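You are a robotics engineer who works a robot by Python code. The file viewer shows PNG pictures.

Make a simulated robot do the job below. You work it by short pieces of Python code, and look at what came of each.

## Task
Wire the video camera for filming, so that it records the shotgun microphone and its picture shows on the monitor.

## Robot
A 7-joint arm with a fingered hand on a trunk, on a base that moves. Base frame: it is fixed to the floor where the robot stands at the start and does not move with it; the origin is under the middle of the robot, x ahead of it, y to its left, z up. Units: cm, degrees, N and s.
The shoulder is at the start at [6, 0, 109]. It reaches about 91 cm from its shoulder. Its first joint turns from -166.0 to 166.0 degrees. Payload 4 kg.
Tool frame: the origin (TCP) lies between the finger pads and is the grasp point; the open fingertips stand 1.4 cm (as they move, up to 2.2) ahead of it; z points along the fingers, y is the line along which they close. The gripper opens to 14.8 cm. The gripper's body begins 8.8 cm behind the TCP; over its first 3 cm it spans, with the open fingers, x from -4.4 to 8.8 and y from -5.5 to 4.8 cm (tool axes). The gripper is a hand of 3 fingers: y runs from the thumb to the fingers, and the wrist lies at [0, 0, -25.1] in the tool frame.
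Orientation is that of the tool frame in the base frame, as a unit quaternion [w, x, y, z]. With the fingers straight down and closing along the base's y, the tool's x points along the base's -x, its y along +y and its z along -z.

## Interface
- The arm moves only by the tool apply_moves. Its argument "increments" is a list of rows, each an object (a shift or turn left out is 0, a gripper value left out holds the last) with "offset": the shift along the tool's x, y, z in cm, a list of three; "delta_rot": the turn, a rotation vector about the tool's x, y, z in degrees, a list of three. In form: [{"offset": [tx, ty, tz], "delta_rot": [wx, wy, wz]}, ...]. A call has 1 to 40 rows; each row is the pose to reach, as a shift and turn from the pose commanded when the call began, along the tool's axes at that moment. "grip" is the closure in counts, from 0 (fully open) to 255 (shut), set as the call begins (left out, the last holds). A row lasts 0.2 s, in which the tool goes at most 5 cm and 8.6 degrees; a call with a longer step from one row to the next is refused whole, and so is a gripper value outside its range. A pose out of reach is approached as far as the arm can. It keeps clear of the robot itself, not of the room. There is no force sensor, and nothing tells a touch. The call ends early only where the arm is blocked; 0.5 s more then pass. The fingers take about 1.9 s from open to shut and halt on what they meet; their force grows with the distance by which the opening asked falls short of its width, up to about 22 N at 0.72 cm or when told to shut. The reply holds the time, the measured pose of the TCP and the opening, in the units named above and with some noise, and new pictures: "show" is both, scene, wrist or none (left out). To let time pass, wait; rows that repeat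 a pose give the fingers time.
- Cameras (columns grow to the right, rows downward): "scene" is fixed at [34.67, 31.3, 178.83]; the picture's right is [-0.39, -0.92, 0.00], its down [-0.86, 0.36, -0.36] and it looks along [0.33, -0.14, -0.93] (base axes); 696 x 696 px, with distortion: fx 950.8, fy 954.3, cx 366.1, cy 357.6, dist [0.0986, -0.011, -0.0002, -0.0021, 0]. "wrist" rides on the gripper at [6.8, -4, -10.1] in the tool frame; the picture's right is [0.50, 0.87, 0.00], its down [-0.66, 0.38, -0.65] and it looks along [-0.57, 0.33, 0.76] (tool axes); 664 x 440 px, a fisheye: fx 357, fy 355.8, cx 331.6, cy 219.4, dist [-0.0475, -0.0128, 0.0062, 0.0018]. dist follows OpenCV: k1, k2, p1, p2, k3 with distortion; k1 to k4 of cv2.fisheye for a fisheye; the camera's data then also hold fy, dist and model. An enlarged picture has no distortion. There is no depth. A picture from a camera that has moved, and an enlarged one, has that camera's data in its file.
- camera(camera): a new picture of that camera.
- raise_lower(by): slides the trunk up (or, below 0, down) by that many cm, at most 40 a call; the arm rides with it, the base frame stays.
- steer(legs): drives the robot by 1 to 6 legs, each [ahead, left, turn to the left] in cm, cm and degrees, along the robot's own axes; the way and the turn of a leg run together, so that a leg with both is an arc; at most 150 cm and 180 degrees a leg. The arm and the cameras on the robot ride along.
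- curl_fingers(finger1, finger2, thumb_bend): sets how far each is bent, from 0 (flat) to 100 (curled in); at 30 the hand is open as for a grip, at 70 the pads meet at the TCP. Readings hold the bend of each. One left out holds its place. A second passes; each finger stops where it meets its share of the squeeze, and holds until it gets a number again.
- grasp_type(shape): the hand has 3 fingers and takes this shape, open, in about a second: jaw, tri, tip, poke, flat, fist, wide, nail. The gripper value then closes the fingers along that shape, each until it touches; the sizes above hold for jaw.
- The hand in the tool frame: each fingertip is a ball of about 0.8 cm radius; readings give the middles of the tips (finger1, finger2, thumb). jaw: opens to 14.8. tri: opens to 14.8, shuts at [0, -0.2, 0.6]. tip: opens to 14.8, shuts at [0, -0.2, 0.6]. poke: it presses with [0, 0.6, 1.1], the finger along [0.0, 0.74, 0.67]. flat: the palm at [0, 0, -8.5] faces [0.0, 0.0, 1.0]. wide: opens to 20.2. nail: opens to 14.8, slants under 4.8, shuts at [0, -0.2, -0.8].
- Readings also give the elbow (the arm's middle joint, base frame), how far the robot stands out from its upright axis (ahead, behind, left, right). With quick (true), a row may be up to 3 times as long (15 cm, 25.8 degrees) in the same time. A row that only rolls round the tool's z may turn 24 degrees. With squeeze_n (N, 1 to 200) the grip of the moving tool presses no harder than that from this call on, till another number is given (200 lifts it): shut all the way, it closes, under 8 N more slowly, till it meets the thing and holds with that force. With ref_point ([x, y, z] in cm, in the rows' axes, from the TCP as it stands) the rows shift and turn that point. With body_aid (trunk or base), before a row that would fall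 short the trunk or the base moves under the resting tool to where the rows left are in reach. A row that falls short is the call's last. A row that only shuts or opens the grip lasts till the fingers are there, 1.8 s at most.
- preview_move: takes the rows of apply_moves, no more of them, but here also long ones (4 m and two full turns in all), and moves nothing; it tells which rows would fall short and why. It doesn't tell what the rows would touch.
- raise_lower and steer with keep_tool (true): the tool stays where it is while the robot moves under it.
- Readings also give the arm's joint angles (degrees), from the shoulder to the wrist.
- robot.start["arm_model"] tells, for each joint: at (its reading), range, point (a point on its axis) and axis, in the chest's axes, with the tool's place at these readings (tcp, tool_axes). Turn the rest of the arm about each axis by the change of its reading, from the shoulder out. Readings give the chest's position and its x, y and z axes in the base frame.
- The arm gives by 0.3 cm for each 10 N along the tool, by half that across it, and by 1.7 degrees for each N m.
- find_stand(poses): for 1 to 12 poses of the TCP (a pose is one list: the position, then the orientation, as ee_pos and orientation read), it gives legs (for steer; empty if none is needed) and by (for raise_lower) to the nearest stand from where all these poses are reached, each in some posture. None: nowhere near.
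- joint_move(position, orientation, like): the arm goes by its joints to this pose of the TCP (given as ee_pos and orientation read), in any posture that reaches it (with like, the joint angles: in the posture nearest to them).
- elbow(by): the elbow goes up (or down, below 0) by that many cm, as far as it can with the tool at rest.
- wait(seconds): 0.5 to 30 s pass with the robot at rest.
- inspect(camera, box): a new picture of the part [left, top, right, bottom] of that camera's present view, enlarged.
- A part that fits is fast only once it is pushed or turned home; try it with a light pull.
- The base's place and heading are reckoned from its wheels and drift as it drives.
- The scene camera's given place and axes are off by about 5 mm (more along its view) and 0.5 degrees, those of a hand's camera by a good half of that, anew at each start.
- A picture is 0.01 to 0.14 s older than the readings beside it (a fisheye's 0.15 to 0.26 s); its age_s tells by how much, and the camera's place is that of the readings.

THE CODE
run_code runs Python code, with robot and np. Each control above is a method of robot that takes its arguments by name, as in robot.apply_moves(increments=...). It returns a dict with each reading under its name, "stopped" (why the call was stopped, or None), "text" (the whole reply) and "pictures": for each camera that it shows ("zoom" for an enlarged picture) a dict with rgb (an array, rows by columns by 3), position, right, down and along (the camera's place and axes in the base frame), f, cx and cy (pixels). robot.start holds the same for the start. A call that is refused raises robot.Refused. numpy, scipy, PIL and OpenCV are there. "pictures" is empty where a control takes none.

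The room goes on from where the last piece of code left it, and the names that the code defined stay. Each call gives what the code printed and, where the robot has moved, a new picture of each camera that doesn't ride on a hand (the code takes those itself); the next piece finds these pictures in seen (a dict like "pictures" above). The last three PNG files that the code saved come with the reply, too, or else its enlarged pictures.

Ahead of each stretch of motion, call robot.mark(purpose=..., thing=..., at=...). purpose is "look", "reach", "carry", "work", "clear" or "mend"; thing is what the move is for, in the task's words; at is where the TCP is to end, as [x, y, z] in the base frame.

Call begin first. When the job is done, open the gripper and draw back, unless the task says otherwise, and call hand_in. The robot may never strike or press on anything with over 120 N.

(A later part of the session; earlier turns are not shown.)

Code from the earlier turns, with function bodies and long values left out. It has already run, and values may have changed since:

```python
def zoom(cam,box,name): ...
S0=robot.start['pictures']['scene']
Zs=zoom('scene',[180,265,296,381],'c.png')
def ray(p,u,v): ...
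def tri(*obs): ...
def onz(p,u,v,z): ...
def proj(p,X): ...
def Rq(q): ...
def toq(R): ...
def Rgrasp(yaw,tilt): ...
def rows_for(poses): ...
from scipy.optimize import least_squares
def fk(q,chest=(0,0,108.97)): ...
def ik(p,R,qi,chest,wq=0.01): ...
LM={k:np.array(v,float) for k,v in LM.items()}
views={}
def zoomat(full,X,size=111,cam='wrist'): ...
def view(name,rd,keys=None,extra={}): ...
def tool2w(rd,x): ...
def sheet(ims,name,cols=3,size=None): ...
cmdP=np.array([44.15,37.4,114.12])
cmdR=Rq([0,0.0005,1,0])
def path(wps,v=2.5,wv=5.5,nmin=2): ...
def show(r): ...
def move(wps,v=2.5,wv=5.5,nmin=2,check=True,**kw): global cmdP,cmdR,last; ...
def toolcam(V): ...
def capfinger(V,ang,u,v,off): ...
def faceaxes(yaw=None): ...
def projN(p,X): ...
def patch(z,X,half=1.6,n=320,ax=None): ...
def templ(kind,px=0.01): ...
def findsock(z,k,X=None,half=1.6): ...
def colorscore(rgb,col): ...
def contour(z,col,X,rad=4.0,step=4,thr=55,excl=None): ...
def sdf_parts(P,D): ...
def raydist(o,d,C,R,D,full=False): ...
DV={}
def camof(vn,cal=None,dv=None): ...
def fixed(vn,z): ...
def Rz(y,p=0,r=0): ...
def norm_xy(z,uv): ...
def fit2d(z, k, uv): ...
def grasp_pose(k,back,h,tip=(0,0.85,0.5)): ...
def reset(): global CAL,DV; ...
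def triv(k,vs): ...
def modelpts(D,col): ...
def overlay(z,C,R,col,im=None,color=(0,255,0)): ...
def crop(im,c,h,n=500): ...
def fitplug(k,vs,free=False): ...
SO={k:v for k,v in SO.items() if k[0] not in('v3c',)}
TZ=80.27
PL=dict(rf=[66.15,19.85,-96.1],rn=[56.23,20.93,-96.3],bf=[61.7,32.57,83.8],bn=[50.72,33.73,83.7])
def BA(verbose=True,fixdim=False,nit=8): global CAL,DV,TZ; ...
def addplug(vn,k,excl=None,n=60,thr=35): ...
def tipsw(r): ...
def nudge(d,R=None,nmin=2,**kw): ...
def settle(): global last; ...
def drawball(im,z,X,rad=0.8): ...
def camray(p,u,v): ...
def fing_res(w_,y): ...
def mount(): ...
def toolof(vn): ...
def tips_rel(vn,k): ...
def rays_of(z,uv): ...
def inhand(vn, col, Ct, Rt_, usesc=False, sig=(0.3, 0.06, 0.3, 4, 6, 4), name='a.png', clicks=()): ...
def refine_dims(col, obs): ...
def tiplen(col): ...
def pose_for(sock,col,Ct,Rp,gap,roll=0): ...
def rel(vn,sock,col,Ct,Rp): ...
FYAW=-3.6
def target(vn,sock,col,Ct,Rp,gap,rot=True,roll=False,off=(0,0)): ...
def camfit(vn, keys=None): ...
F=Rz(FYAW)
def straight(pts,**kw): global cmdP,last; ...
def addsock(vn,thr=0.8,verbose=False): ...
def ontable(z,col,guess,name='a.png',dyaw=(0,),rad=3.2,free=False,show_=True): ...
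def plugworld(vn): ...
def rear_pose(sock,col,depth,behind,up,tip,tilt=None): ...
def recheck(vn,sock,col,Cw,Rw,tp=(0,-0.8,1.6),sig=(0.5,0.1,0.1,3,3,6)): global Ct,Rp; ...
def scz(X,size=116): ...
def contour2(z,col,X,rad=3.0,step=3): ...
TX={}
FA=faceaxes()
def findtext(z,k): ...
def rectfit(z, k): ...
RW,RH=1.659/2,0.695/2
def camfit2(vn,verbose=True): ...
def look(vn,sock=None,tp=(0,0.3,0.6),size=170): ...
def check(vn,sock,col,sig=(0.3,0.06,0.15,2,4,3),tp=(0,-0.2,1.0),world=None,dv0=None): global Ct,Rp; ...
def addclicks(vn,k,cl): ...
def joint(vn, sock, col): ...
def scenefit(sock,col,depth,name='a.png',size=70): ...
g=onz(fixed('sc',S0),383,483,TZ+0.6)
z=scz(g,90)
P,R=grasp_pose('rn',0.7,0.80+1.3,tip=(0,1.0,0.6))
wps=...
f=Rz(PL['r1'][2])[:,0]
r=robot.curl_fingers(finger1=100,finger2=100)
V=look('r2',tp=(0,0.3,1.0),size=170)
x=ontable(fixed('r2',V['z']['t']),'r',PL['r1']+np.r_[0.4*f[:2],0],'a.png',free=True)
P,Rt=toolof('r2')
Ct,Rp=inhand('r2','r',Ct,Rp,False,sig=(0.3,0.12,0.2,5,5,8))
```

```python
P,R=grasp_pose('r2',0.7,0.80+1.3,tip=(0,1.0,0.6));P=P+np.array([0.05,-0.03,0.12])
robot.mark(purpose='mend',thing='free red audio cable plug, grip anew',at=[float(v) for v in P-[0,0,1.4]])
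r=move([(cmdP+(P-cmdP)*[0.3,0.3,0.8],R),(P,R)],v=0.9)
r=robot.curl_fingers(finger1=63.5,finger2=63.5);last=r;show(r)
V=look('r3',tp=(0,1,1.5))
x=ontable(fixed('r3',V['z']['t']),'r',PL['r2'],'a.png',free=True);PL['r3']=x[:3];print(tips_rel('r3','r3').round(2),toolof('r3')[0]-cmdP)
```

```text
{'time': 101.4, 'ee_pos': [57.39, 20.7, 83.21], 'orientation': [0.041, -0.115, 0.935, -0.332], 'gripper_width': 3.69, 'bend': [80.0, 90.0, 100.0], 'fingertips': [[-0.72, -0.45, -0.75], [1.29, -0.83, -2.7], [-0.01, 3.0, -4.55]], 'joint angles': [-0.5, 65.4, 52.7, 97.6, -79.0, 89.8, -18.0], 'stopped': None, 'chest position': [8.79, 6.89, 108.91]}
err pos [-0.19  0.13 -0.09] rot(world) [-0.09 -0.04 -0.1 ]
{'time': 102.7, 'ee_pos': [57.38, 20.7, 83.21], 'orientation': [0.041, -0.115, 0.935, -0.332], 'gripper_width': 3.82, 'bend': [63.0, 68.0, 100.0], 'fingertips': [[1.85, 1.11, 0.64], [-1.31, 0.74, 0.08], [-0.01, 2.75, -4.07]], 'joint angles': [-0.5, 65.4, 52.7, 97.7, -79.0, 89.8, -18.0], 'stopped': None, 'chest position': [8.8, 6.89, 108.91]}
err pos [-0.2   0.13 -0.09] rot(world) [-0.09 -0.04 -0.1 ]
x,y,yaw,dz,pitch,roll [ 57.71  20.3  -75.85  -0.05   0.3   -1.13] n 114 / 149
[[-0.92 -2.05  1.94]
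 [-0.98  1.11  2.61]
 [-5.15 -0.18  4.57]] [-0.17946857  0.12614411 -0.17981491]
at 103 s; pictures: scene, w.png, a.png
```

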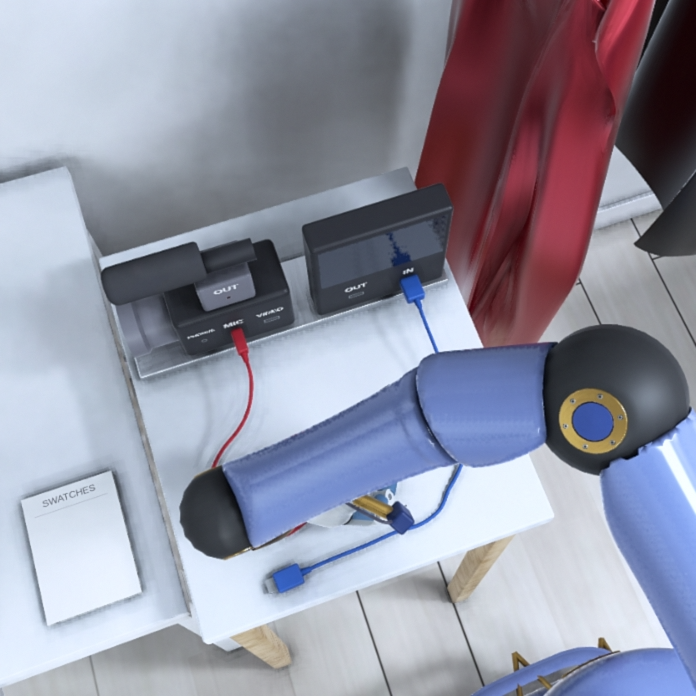

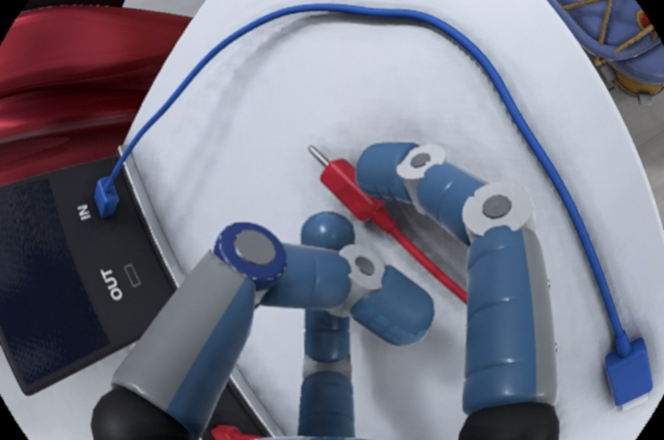

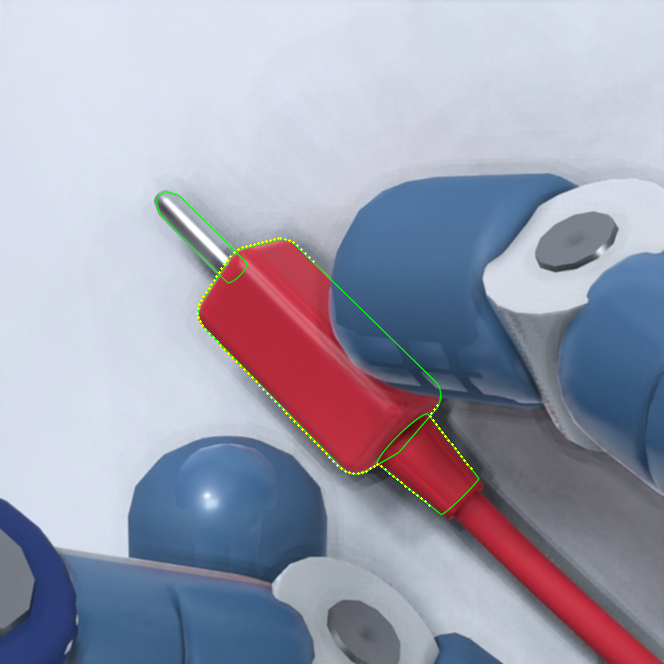

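```python
Fp=Rz(PL['r3'][2])
r=move([(cmdP+Fp@np.array([0.1,0.17,-0.3]),cmdR),(cmdP+Fp@np.array([0.15,0.17,-1.42]),cmdR)],v=0.4)
V=look('r4',tp=(0,1,1.0))
x=ontable(fixed('r4',V['z']['t']),'r',PL['r3'],'a.png',free=True);PL['r4']=x[:3];print(tips_rel('r4','r4').round(2),toolof('r4')[0]-cmdP)
```

```text
{'time': 104.2, 'ee_pos': [57.67, 20.48, 82.01], 'orientation': [0.042, -0.115, 0.935, -0.332], 'gripper_width': 3.59, 'bend': [64.0, 64.0, 100.0], 'fingertips': [[1.78, 0.94, 0.66], [-1.84, 0.81, 0.53], [0.02, 2.89, -3.78]], 'joint angles': [-0.6, 67.5, 52.4, 96.9, -80.7, 89.6, -17.6], 'stopped': None, 'chest position': [8.89, 6.86, 109.11]}
err pos [-0.11  0.02  0.13] rot(world) [-0.08 -0.15 -0.06]
x,y,yaw,dz,pitch,roll [ 57.72  20.31 -76.26  -0.    -0.07  -0.44] n 129 / 165
[[-0.63 -1.8   0.87]
 [-0.63  1.82  1.06]
 [-4.94 -0.06  3.1 ]] [-0.15498289  0.15571112  0.08069666]
at 104 s; pictures: scene, w.png, a.png
```

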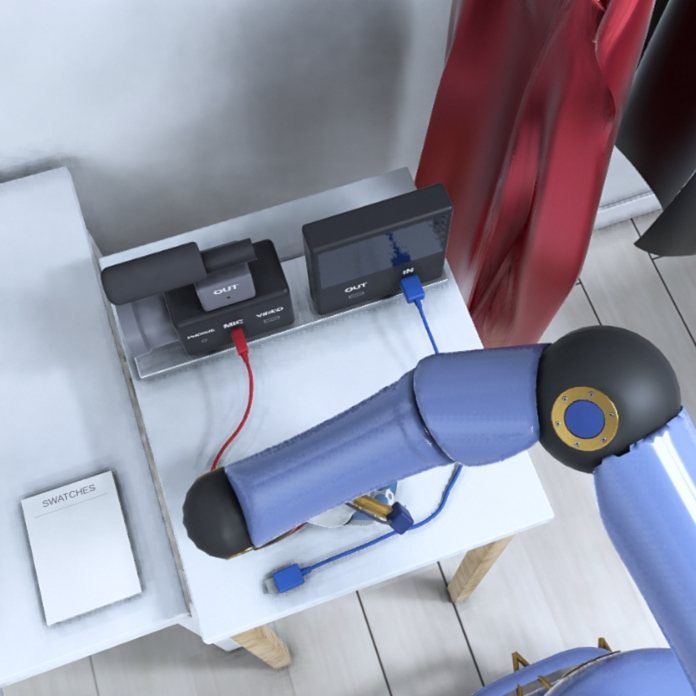

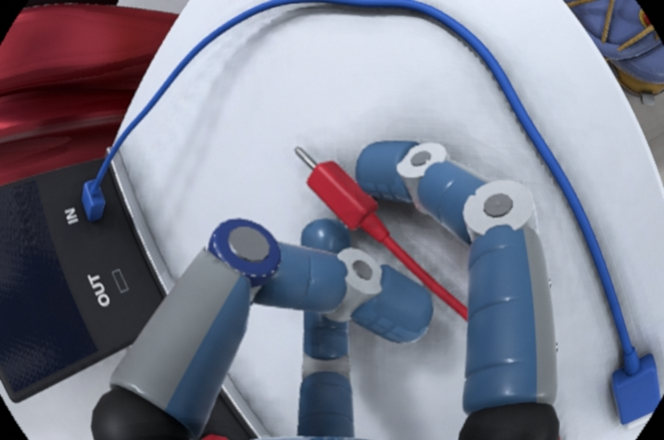

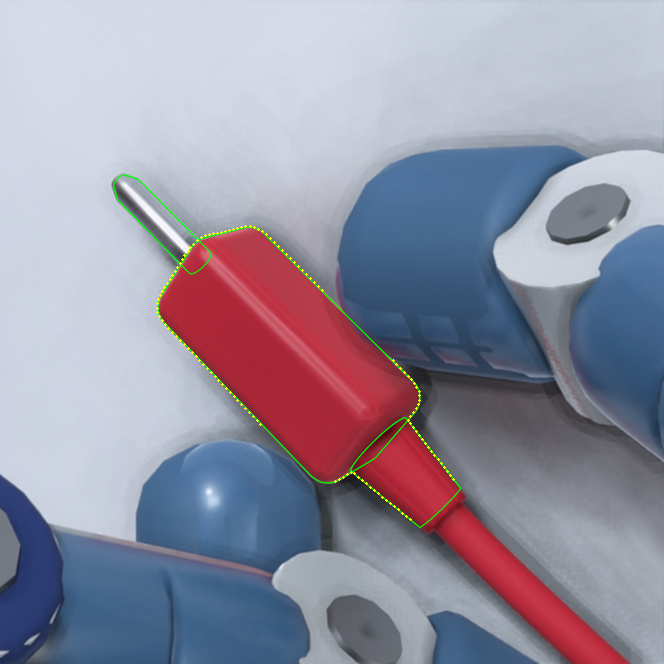

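```python
r=robot.curl_fingers(finger1=73,finger2=73);last=r;show(r)
V=look('r5',tp=(0,0.3,1.0),size=170)
x=ontable(fixed('r5',V['z']['t']),'r',PL['r4'],'a.png',free=True);PL['r5']=x[:3];print(tips_rel('r5','r5').round(2))
```

```text
{'time': 105.2, 'ee_pos': [57.54, 20.63, 81.91], 'orientation': [0.042, -0.115, 0.935, -0.332], 'gripper_width': 3.72, 'bend': [68.0, 66.0, 100.0], 'fingertips': [[1.05, 0.6, 0.72], [-1.38, 0.62, 0.67], [0.02, 2.89, -3.78]], 'joint angles': [-0.7, 67.6, 52.3, 96.8, -80.7, 89.5, -17.5], 'stopped': None, 'chest position': [8.89, 6.86, 109.1]}
err pos [-0.24  0.17  0.03] rot(world) [-0.08 -0.15 -0.06]
x,y,yaw,dz,pitch,roll [ 58.02  20.17 -75.25  -0.09  -0.29  -1.99] n 84 / 135
[[-0.59 -1.29  0.86]
 [-0.6   1.14  0.88]
 [-5.18 -0.2   2.91]]
at 105 s; pictures: scene, w.png, a.png
```

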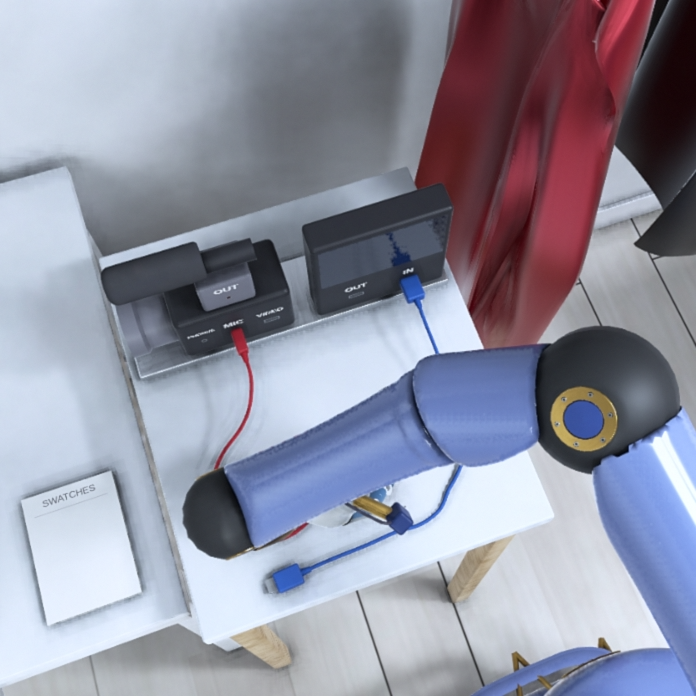

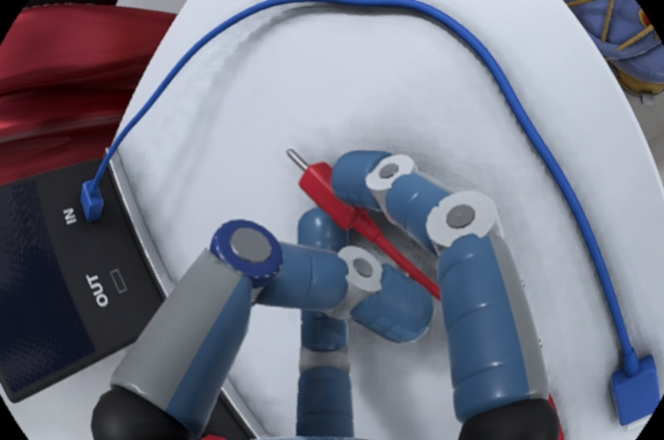

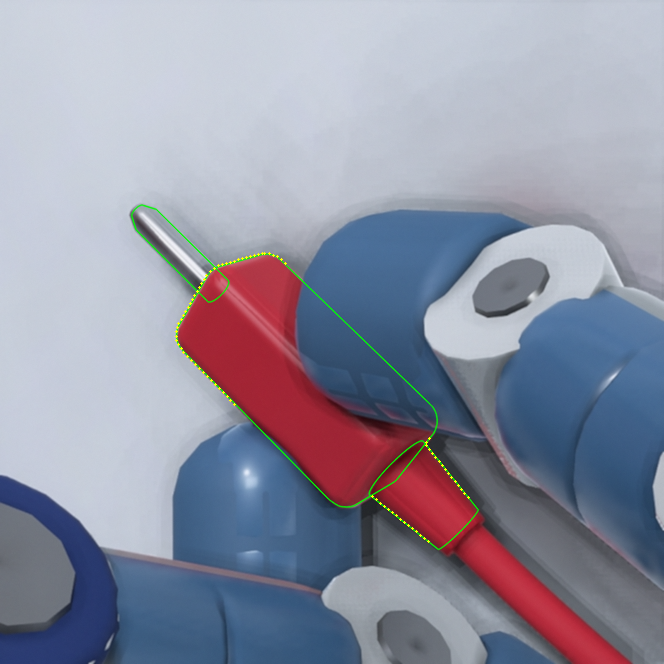

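```python
r=robot.curl_fingers(finger1=85,finger2=85);last=r;show(r)
V=look('r6',tp=(0,0.3,1.0),size=170)
x=ontable(fixed('r6',V['z']['t']),'r',PL['r5'],'a.png',free=True);PL['r6']=x[:3];print(tips_rel('r6','r6').round(2))
P,Rt=toolof('r6');Ct=Rt.T@(np.array([x[0],x[1],TZ+0.6+x[3]])-P);Rp=Rt.T@Rz(x[2],x[4],x[5])
Ct,Rp=inhand('r6','r',Ct,Rp,False,sig=(0.3,0.12,0.2,5,5,8));print(Ct)
zo=fixed('v8',views['v8']['z']['OUT'])
```

```text
{'time': 106.3, 'ee_pos': [57.69, 20.54, 81.92], 'orientation': [0.041, -0.115, 0.935, -0.332], 'gripper_width': 4.0, 'bend': [70.0, 67.0, 100.0], 'fingertips': [[0.82, 0.1, 0.62], [-1.42, 0.31, 0.62], [0.02, 2.74, -4.11]], 'joint angles': [-0.6, 67.6, 52.3, 96.8, -80.8, 89.5, -17.5], 'stopped': None, 'chest position': [8.91, 6.86, 109.1]}
err pos [-0.09  0.08  0.04] rot(world) [-0.09 -0.04 -0.1 ]
x,y,yaw,dz,pitch,roll [ 58.17  20.07 -71.29   0.12  -2.01  -3.91] n 84 / 135
[[-0.55 -1.1   1.22]
 [-0.53  1.15  1.09]
 [-5.49  0.11  3.26]]
delta [-0.01 -0.02  0.02 -0.21 -0.3  -0.59] sd [0.04 0.06 0.08 1.49 2.11 3.18] world ypr [-71.5  -2.3  -4.5] C [58.15 20.08 80.73]
[-0.30379837  0.05225777  1.27359504]
at 106 s; pictures: scene, w.png, a.png
```

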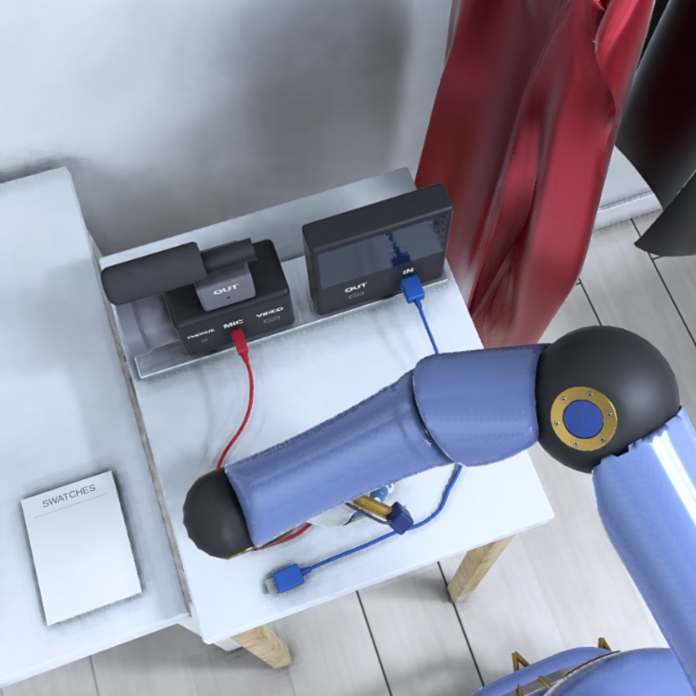

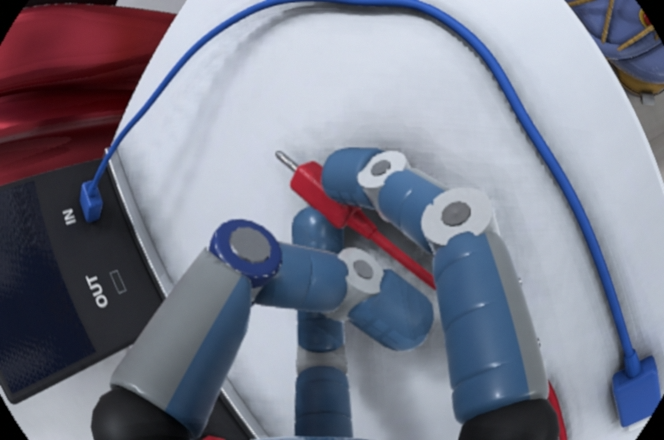

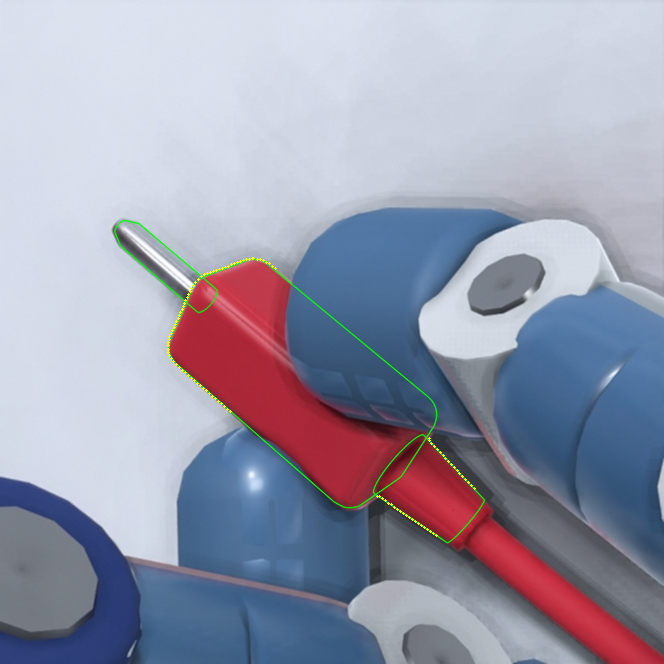

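```python
P,R=pose_for('OUT','r',Ct,Rp,1.0,-4.5);P=P+np.array([0.08,0,0.08]);print(P,(R*Rgrasp(FYAW,37).inv()).as_rotvec(degrees=True))
robot.mark(purpose='carry',thing='red audio cable plug to microphone OUT',at=[float(v) for v in P])
wps=[(np.array([58.2,20.9,84.8]),Rgrasp(-72,39)),(np.array([63.5,25,90.5]),Rgrasp(-42,38)),(np.array([69.3,28.8,92.8]),Rgrasp(-14,37)),(P,R)]
r=move(wps,v=2.2,wv=5)
settle()
check('r7','OUT','r',sig=(0.2,0.08,0.15,3,4,5))
```

```text
[72.34529441 29.10269942 92.78944501] [-0.16458369  0.55868086 -4.52434848]
{'time': 110.3, 'ee_pos': [72.24, 29.18, 92.75], 'orientation': [0.203, -0.623, 0.717, -0.24], 'gripper_width': 4.0, 'bend': [70.0, 67.0, 100.0], 'fingertips': [[0.82, 0.1, 0.62], [-1.31, 0.39, 0.69], [0.02, 2.74, -4.11]], 'joint angles': [11.0, 58.3, 63.2, 96.5, -98.9, 62.7, -82.9], 'stopped': None, 'chest position': [8.91, 6.86, 109.07]}
err pos [-0.11  0.08 -0.04] rot(world) [-0.25 -0.12 -0.05]
{'time': 110.8, 'ee_pos': [72.27, 29.15, 92.76], 'orientation': [0.203, -0.623, 0.716, -0.24], 'gripper_width': 3.99, 'bend': [70.0, 67.0, 100.0], 'fingertips': [[0.82, 0.1, 0.62], [-1.31, 0.39, 0.69], [0.02, 2.74, -4.11]], 'joint angles': [10.9, 58.3, 63.2, 96.4, -98.9, 62.7, -82.9], 'stopped': None, 'chest position': [8.91, 6.86, 109.07]}
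err pos [-0.08  0.05 -0.03] rot(world) [-0.28 -0.15  0.02]
dv [-0.03  0.04 -0.    0.    0.    0.01] sd [0.08 0.07 0.11] chi 0.1 ['OUT']
delta [-0.01  0.   -0.01  0.69 -2.59 -1.84] sd [0.04 0.05 0.07 1.31 1.86 3.08] world ypr [-2.7 -2.6 -6.7] C [73.01 29.3  91.61]
in hand [-0.3   0.06  1.27] tips rel rear face [[0.89, -1.08, 0.51], [0.86, 1.05, 0.26]]
tip rel socket (in,left,up) [-1.007  0.05   0.078] ypr [ 0.9 -2.6 -6.7] tool vs cmd [-0.07  0.01 -0.12]
gap to face 2.34
at 111 s; pictures: scene, w.png, a.png, b.png
```

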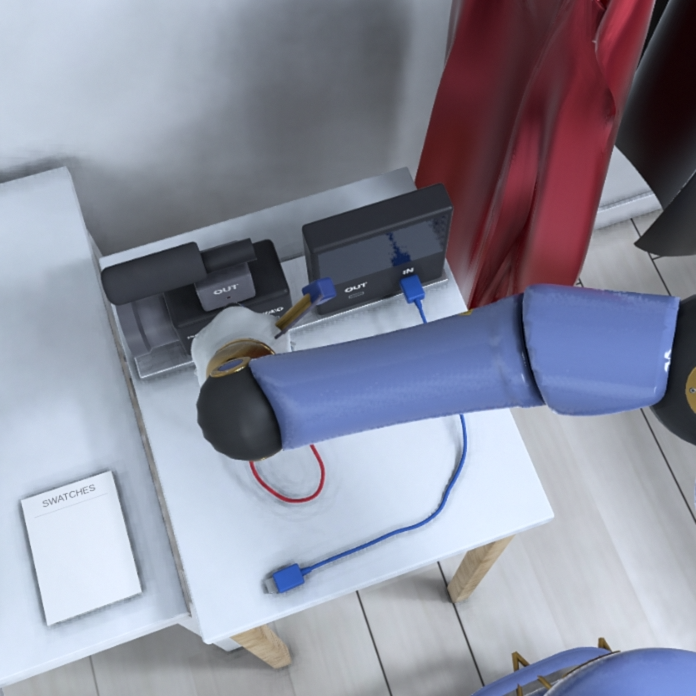

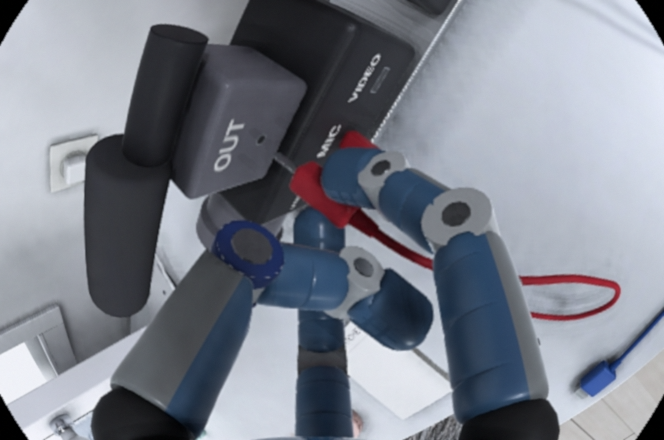

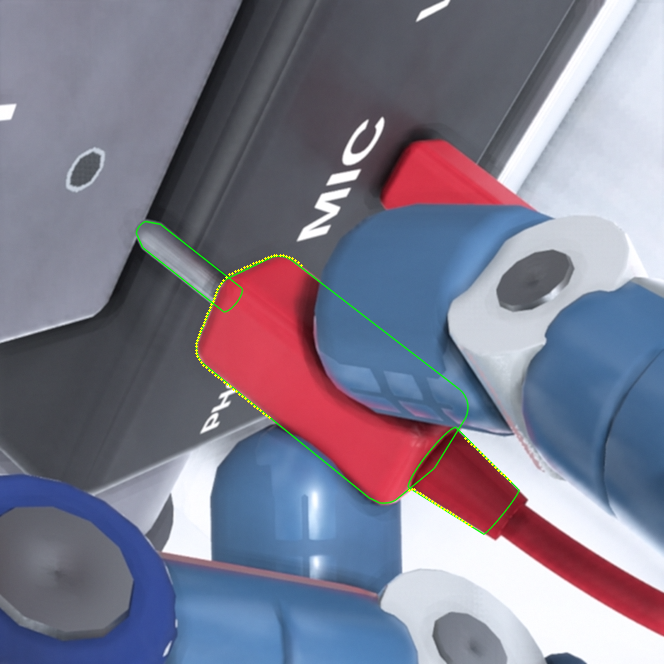

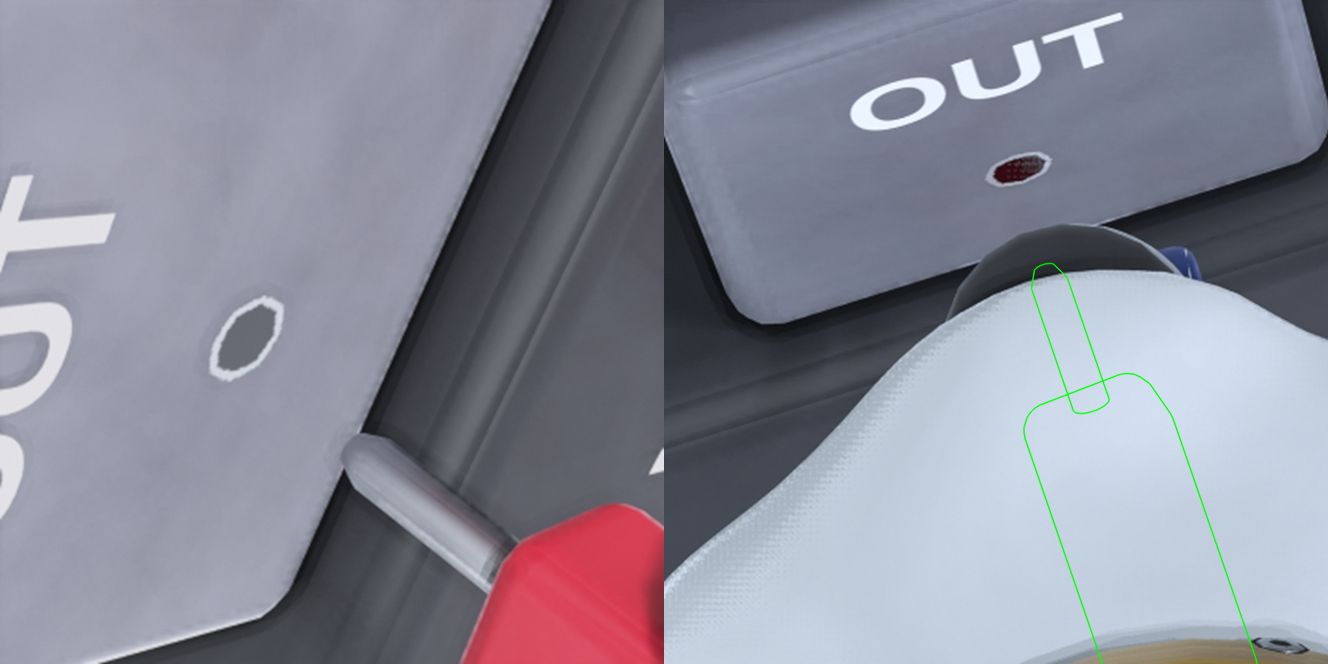

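```python
def camfit2(vn,verbose=True,dmax=23):
    V=views[vn];ob=[];f_,e1,e2=faceaxes();names=[];near=lambda k:np.linalg.norm(LM[k]-V['full']['position'])<dmax
    for k in('OUT','MIC','PH'):
        if (vn,k) in SO and near(k): ob.append((LM[k],SO[(vn,k)],0.008));names.append(k)
    for k in('VID','IN','MOUT'):
        if k in V['z'] and near(k):
            with np.errstate(all='ignore'): cs,dim,q,sc=rectfit(fixed(vn,V['z'][k]),k)
            if sc>0.68 and abs(dim[0]/dim[1]-RW/RH)<0.1: ob+=[(LM[k]+sx*RW*e1+sy*RH*e2,xy,0.008) for sx,sy,xy in cs];names.append(k)
    for k in TX:
        if k in V['z'] and near(k):
            xy,sc,ab,_=findtext(fixed(vn,V['z'][k]),k)
            if sc>0.88: ob.append((LM[k],xy,0.015));names.append(k)
    ob+=V.get('clicks',[])
    def f(x):
        o,R=camof(vn,None,{vn:x});out=[x/np.array([.15,.15,.15,.12,.12,.12])]
        for X,xy,sg in ob: c=R.T@(X-o);out.append((c[:2]-xy*c[2])/sg)
        return np.concatenate(out)
    s=least_squares(f,DV.get(vn,np.zeros(6)));DV[vn]=s.x
    if verbose: print('dv',s.x.round(2),'sd',np.sqrt(np.diag(np.linalg.inv(s.jac.T@s.jac)))[:3].round(2),'chi',round(2*s.cost,1),names)
# lettering on the camera and the microphone, from the first scene zoom
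zs=fixed('sc',Zs)
for k,s_ in(('TMO','OUT'),('TMIC','MIC'),('TVID','VID')):
    X=LM[s_]+[0,0,2.0];xy,sc,ab=findsock(zs,s_);Xs=LM[s_]+ab[0]*FA[1]+ab[1]*FA[2]
    TX[k]=(patch(zs,Xs+[0,0,2.0],1.7,340).astype(np.float32).mean(2)[90:270],X)
    TX[k]=(patch(zs,Xs+[0,0,2.0],1.7,340).astype(np.float32).mean(2)[85:255],X);LM[k]=X
V=views['r7']
for k in('TMO','TMIC','TVID'):
    V['z'][k]=zoomat(V['full'],LM[k],111);print(k,findtext(fixed('r7',V['z'][k]),k)[1:3])
camfit2('r7');camfit2('r7');rel('r7','OUT','r',Ct,Rp)
```

```text
TMO (0.9659064412117004, (np.float64(0.0), np.float64(-0.01)))
TMIC (0.9720409512519836, (np.float64(-0.02), np.float64(0.01)))
TVID (0.996755063533783, (np.float64(-0.01), np.float64(0.02)))
dv [-0.03  0.05 -0.02 -0.02 -0.02  0.01] sd [0.03 0.03 0.02] chi 2.3 ['OUT', 'VID', 'TMO', 'TMIC', 'TVID']
dv [-0.03  0.05 -0.02 -0.01 -0.02  0.  ] sd [0.03 0.03 0.02] chi 1.8 ['OUT', 'VID', 'TMO', 'TMIC', 'TVID']
tip rel socket (in,left,up) [-0.999  0.054  0.066] ypr [ 0.9 -2.6 -6.7] tool vs cmd [-0.07  0.02 -0.13]
at 111 s; pictures: 676_zoom.png, 677_zoom.png, 678_zoom.png
```

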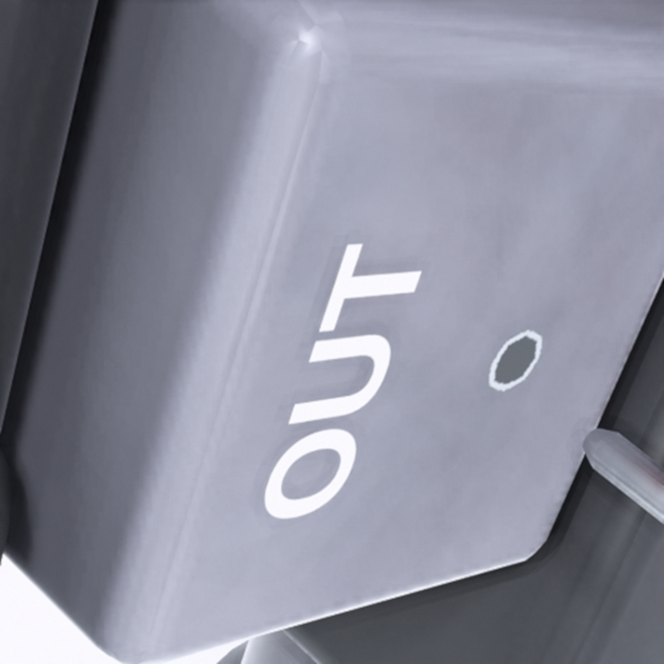

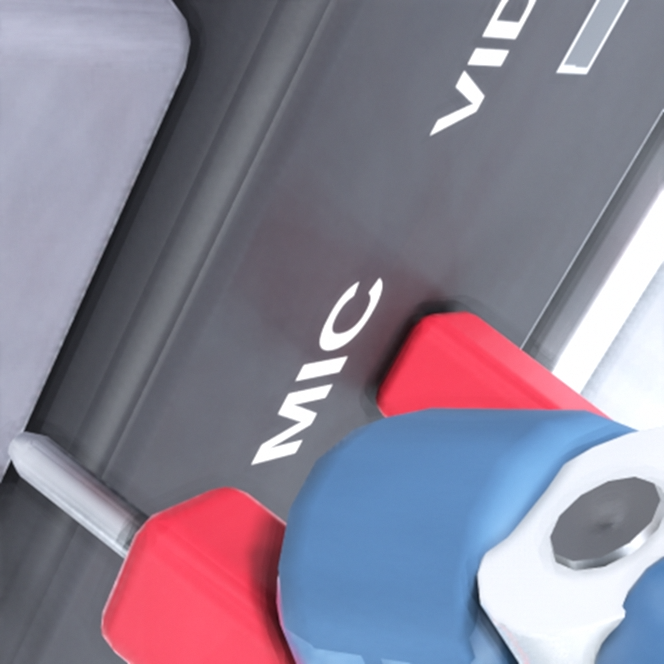

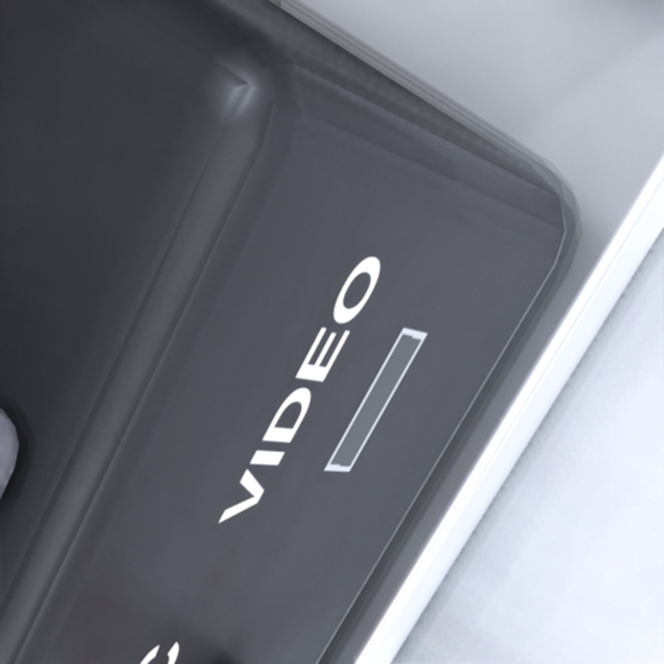

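```python
P,R=target('r7','OUT','r',Ct,Rp,0.12);print(P-cmdP)
robot.mark(purpose='work',thing='red plug into microphone OUT',at=[float(v) for v in P+F@[1.3,0,0]])
r=move([(P,R)],v=0.5)
settle();check('r8','OUT','r',sig=(0.1,0.04,0.1,2,3,3))
```

```text
[ 0.92015068 -0.05633159  0.09037383]
{'time': 111.8, 'ee_pos': [73.14, 29.1, 92.73], 'orientation': [0.187, -0.622, 0.727, -0.224], 'gripper_width': 3.99, 'bend': [70.0, 67.0, 100.0], 'fingertips': [[0.82, 0.1, 0.62], [-1.31, 0.39, 0.69], [0.02, 2.74, -4.11]], 'joint angles': [10.4, 59.6, 63.6, 91.8, -94.7, 63.4, -87.7], 'stopped': None, 'chest position': [8.91, 6.85, 109.07]}
err pos [-0.13  0.05 -0.15] rot(world) [ 0.07 -0.08  0.01]
{'time': 112.3, 'ee_pos': [73.15, 29.09, 92.73], 'orientation': [0.187, -0.622, 0.726, -0.224], 'gripper_width': 4.0, 'bend': [70.0, 67.0, 100.0], 'fingertips': [[0.82, 0.1, 0.62], [-1.31, 0.39, 0.69], [0.02, 2.74, -4.11]], 'joint angles': [10.5, 59.5, 63.6, 91.9, -94.8, 63.4, -87.7], 'stopped': None, 'chest position': [8.91, 6.86, 109.07]}
err pos [-0.12  0.04 -0.15] rot(world) [ 0.05 -0.1   0.08]
dv [-0.04  0.03 -0.11  0.04  0.01  0.01] sd [0.03 0.04 0.02] chi 2.9 ['OUT', 'VID', 'TMO', 'TVID']
delta [-0.    0.   -0.   -0.08 -0.41 -0.47] sd [0.02 0.03 0.04 1.13 1.5  2.37] world ypr [-3.6 -0.3 -6.8] C [73.88 29.22 91.62]
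in hand [-0.3   0.07  1.27] tips rel rear face [[0.9, -1.08, 0.53], [0.9, 1.06, 0.29]]
tip rel socket (in,left,up) [-0.129 -0.022 -0.02 ] ypr [-0.  -0.3 -6.8] tool vs cmd [-0.07 -0.01 -0.17]
gap to face 1.46
at 112 s; pictures: scene, w.png, a.png, b.png
```

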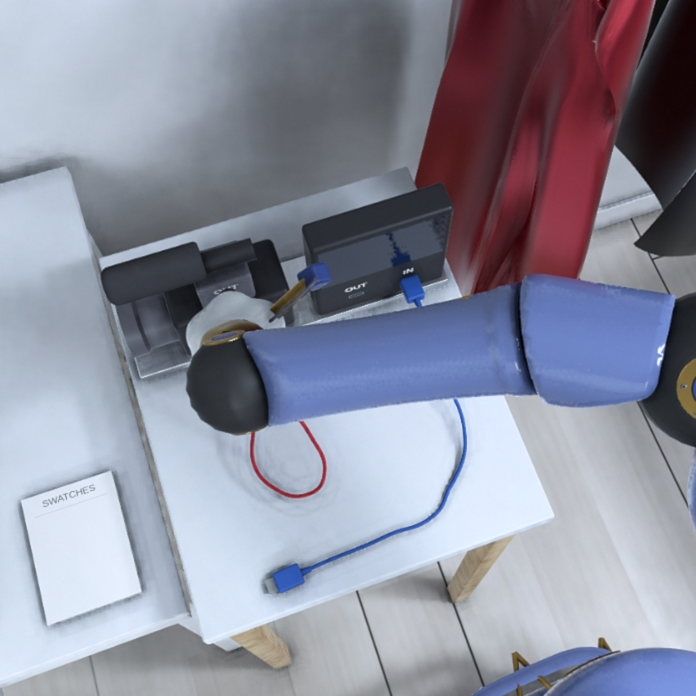

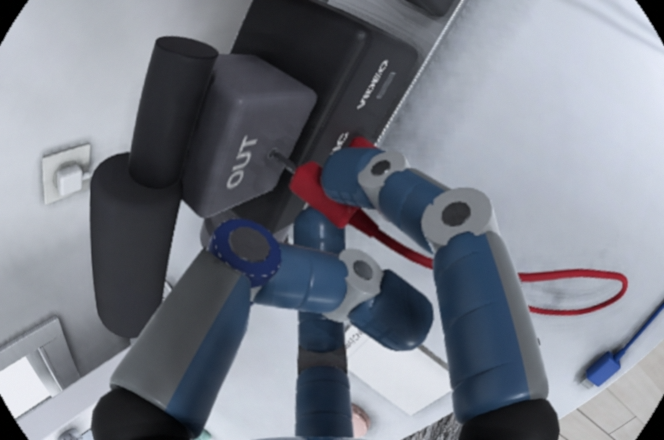

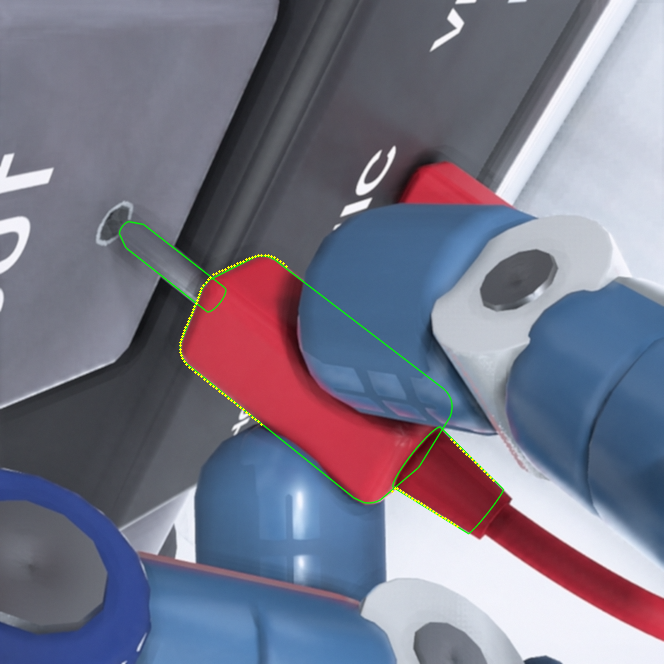

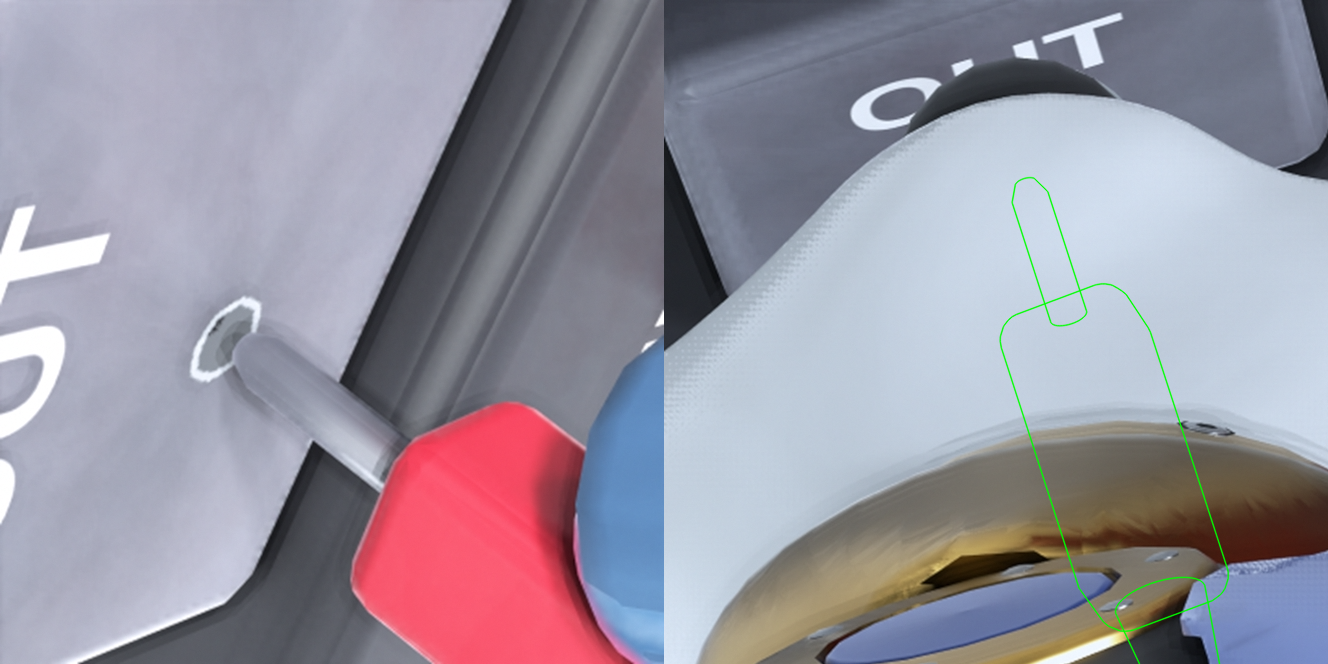

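```python
straight([(x,0.01,0.03) for x in (0.15,0.35,0.6,0.85,1.1,1.3,1.5)])
settle();e,a=check('r9','OUT','r',sig=(0.5,0.08,0.15,3,4,4))
```

```text
{'time': 114.2, 'ee_pos': [74.43, 29.21, 92.99], 'orientation': [0.187, -0.623, 0.726, -0.223], 'gripper_width': 3.93, 'bend': [68.0, 67.0, 100.0], 'fingertips': [[1.04, 0.42, 0.72], [-1.2, 0.56, 0.57], [0.02, 2.74, -4.11]], 'joint angles': [9.6, 60.5, 63.1, 88.4, -94.0, 63.0, -90.4], 'stopped': None, 'chest position': [8.63, 6.98, 109.05]}
err pos [-0.33  0.25  0.08] rot(world) [ 0.11 -0.    0.19]
{'time': 114.8, 'ee_pos': [74.43, 29.2, 93.04], 'orientation': [0.187, -0.623, 0.726, -0.223], 'gripper_width': 3.92, 'bend': [68.0, 67.0, 100.0], 'fingertips': [[1.04, 0.42, 0.72], [-1.2, 0.56, 0.57], [0.06, 2.68, -4.08]], 'joint angles': [9.7, 60.4, 63.1, 88.5, -93.9, 63.0, -90.4], 'stopped': None, 'chest position': [8.65, 6.98, 109.05]}
err pos [-0.33  0.24  0.13] rot(world) [ 0.11 -0.    0.19]
dv [-0.04  0.03 -0.08  0.02  0.02 -0.01] sd [0.04 0.04 0.04] chi 0.5 ['TMO', 'TVID']
delta [-0.31 -0.05 -0.18 -0.01  0.29 -0.31] sd [0.03 0.05 0.06 1.31 1.76 2.87] world ypr [-3.6  0.  -7.1] C [74.87 29.2  91.63]
in hand [-0.21  0.41  1.25] tips rel rear face [[0.97, -1.21, 0.45], [0.98, 1.04, 0.47]]
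tip rel socket (in,left,up) [ 0.856  0.018 -0.023] ypr [-0.   0.  -7.1] tool vs cmd [-0.27  0.1  -0.01]
gap to face 0.47
at 115 s; pictures: scene, w.png, a.png, b.png
```

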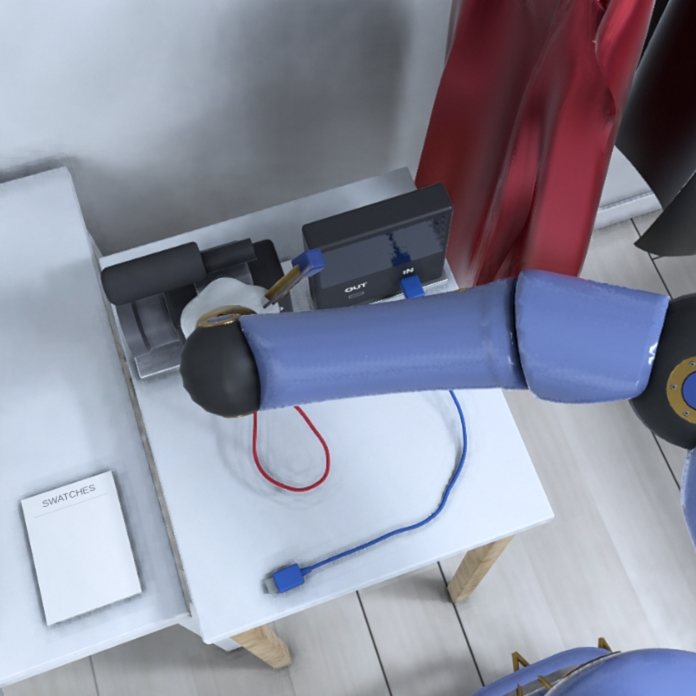

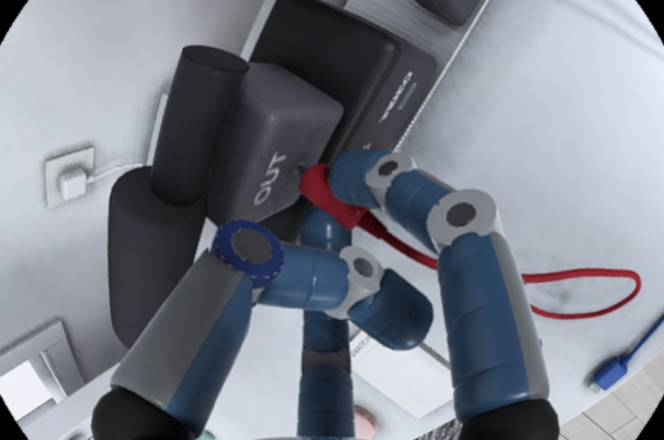

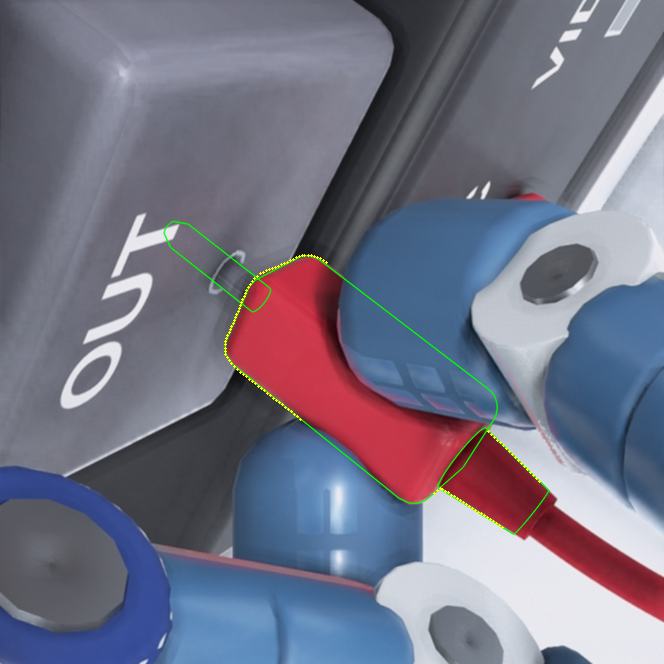

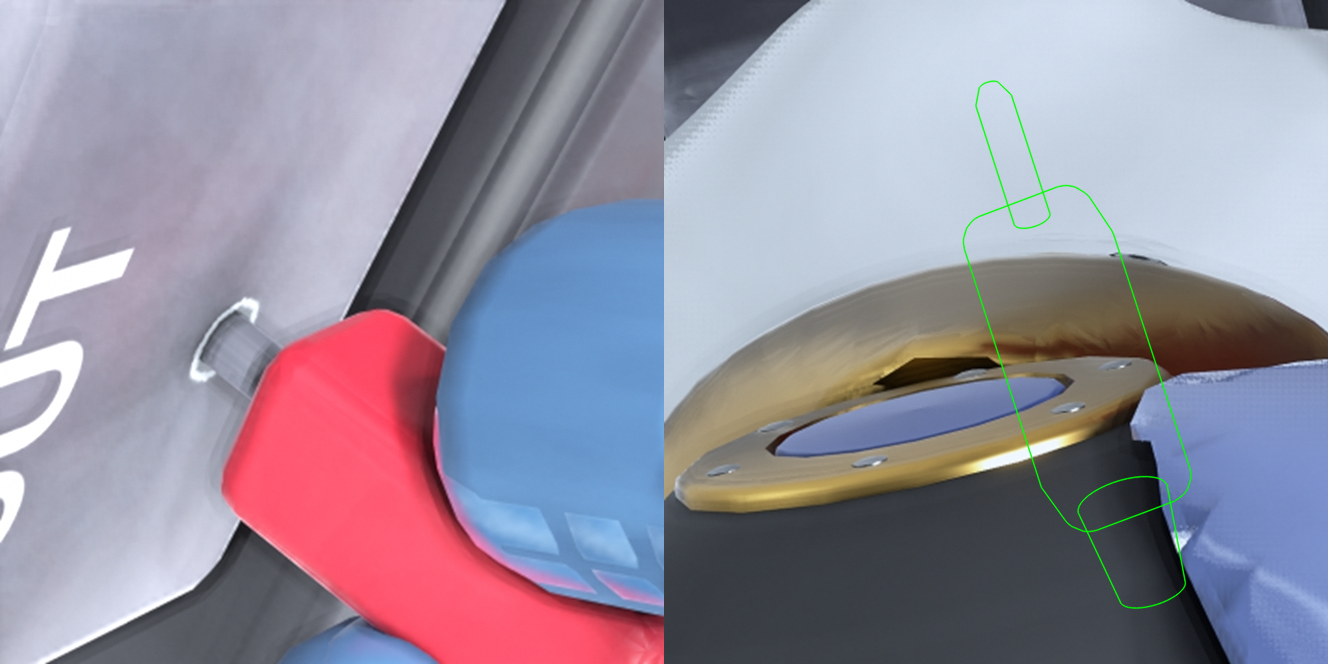

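```python
Wp=plugworld('r9')
robot.mark(purpose='work',thing='red plug, press home in microphone OUT',at=[73.6,29.2,92.6])
r=robot.curl_fingers(finger1=63.5,finger2=63.5);last=r;show(r)
P,R=rear_pose('OUT','r',e[0],1.05,0.05,(0,0.47,0.58),37);P=P+np.array([0.1,-0.03,0.08]);print(P-cmdP)
r=move([(P,R)],v=0.9)
r=robot.curl_fingers(finger1=69.5,finger2=69.5);last=r;show(r)
e,a=check('r10','OUT','r',sig=(0.3,0.1,0.15,3,5,6),tp=(0,-0.8,1.6),world=Wp)
```

```text
{'time': 115.9, 'ee_pos': [74.73, 29.06, 92.84], 'orientation': [0.186, -0.622, 0.727, -0.224], 'gripper_width': 3.63, 'bend': [63.0, 63.0, 99.0], 'fingertips': [[1.79, 1.0, 0.63], [-1.84, 1.02, 0.6], [-0.01, 2.77, -3.83]], 'joint angles': [9.6, 60.5, 63.0, 88.2, -94.1, 62.9, -90.4], 'stopped': None, 'chest position': [8.74, 6.87, 109.02]}
err pos [-0.03  0.1  -0.07] rot(world) [-0.    0.   -0.01]
[-2.20521407  0.34131951 -0.38083138]
{'time': 117.1, 'ee_pos': [72.42, 29.41, 92.49], 'orientation': [0.219, -0.649, 0.692, -0.23], 'gripper_width': 3.64, 'bend': [63.0, 63.0, 100.0], 'fingertips': [[1.82, 1.14, 0.58], [-1.85, 1.08, 0.64], [-0.01, 2.77, -3.83]], 'joint angles': [12.9, 58.2, 63.6, 98.3, -100.8, 59.1, -85.2], 'stopped': None, 'chest position': [8.74, 6.88, 109.0]}
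err pos [-0.14  0.11 -0.04] rot(world) [ 0.26 -0.03  0.01]
{'time': 118.3, 'ee_pos': [72.37, 29.42, 92.44], 'orientation': [0.219, -0.649, 0.692, -0.23], 'gripper_width': 3.85, 'bend': [68.0, 68.0, 100.0], 'fingertips': [[0.91, 0.48, 0.69], [-1.1, 0.53, 0.71], [0.14, 2.81, -4.08]], 'joint angles': [12.9, 58.2, 63.6, 98.3, -100.7, 59.1, -85.3], 'stopped': None, 'chest position': [8.71, 6.87, 109.0]}
err pos [-0.19  0.12 -0.09] rot(world) [ 0.26 -0.03  0.01]
dv [ 0.02  0.04  0.06  0.04  0.02 -0.03] sd [0.03 0.03 0.03] chi 1.4 ['VID', 'TMO', 'TMIC', 'TVID']
delta [-0.06 -0.06  0.04  0.44  0.2   0.11] sd [0.03 0.04 0.05 1.07 1.29 2.71] world ypr [-3.2  0.3 -7. ] C [74.81 29.15 91.68]
in hand [ 0.02 -1.48  2.  ] tips rel rear face [[-0.96, -0.89, -0.13], [-0.99, 1.12, -0.17]]
tip rel socket (in,left,up) [ 0.798 -0.018  0.014] ypr [ 0.4  0.3 -7. ] tool vs cmd [-0.13  0.01 -0.13]
gap to face 0.53
at 118 s; pictures: scene, w.png, a.png, b.png
```

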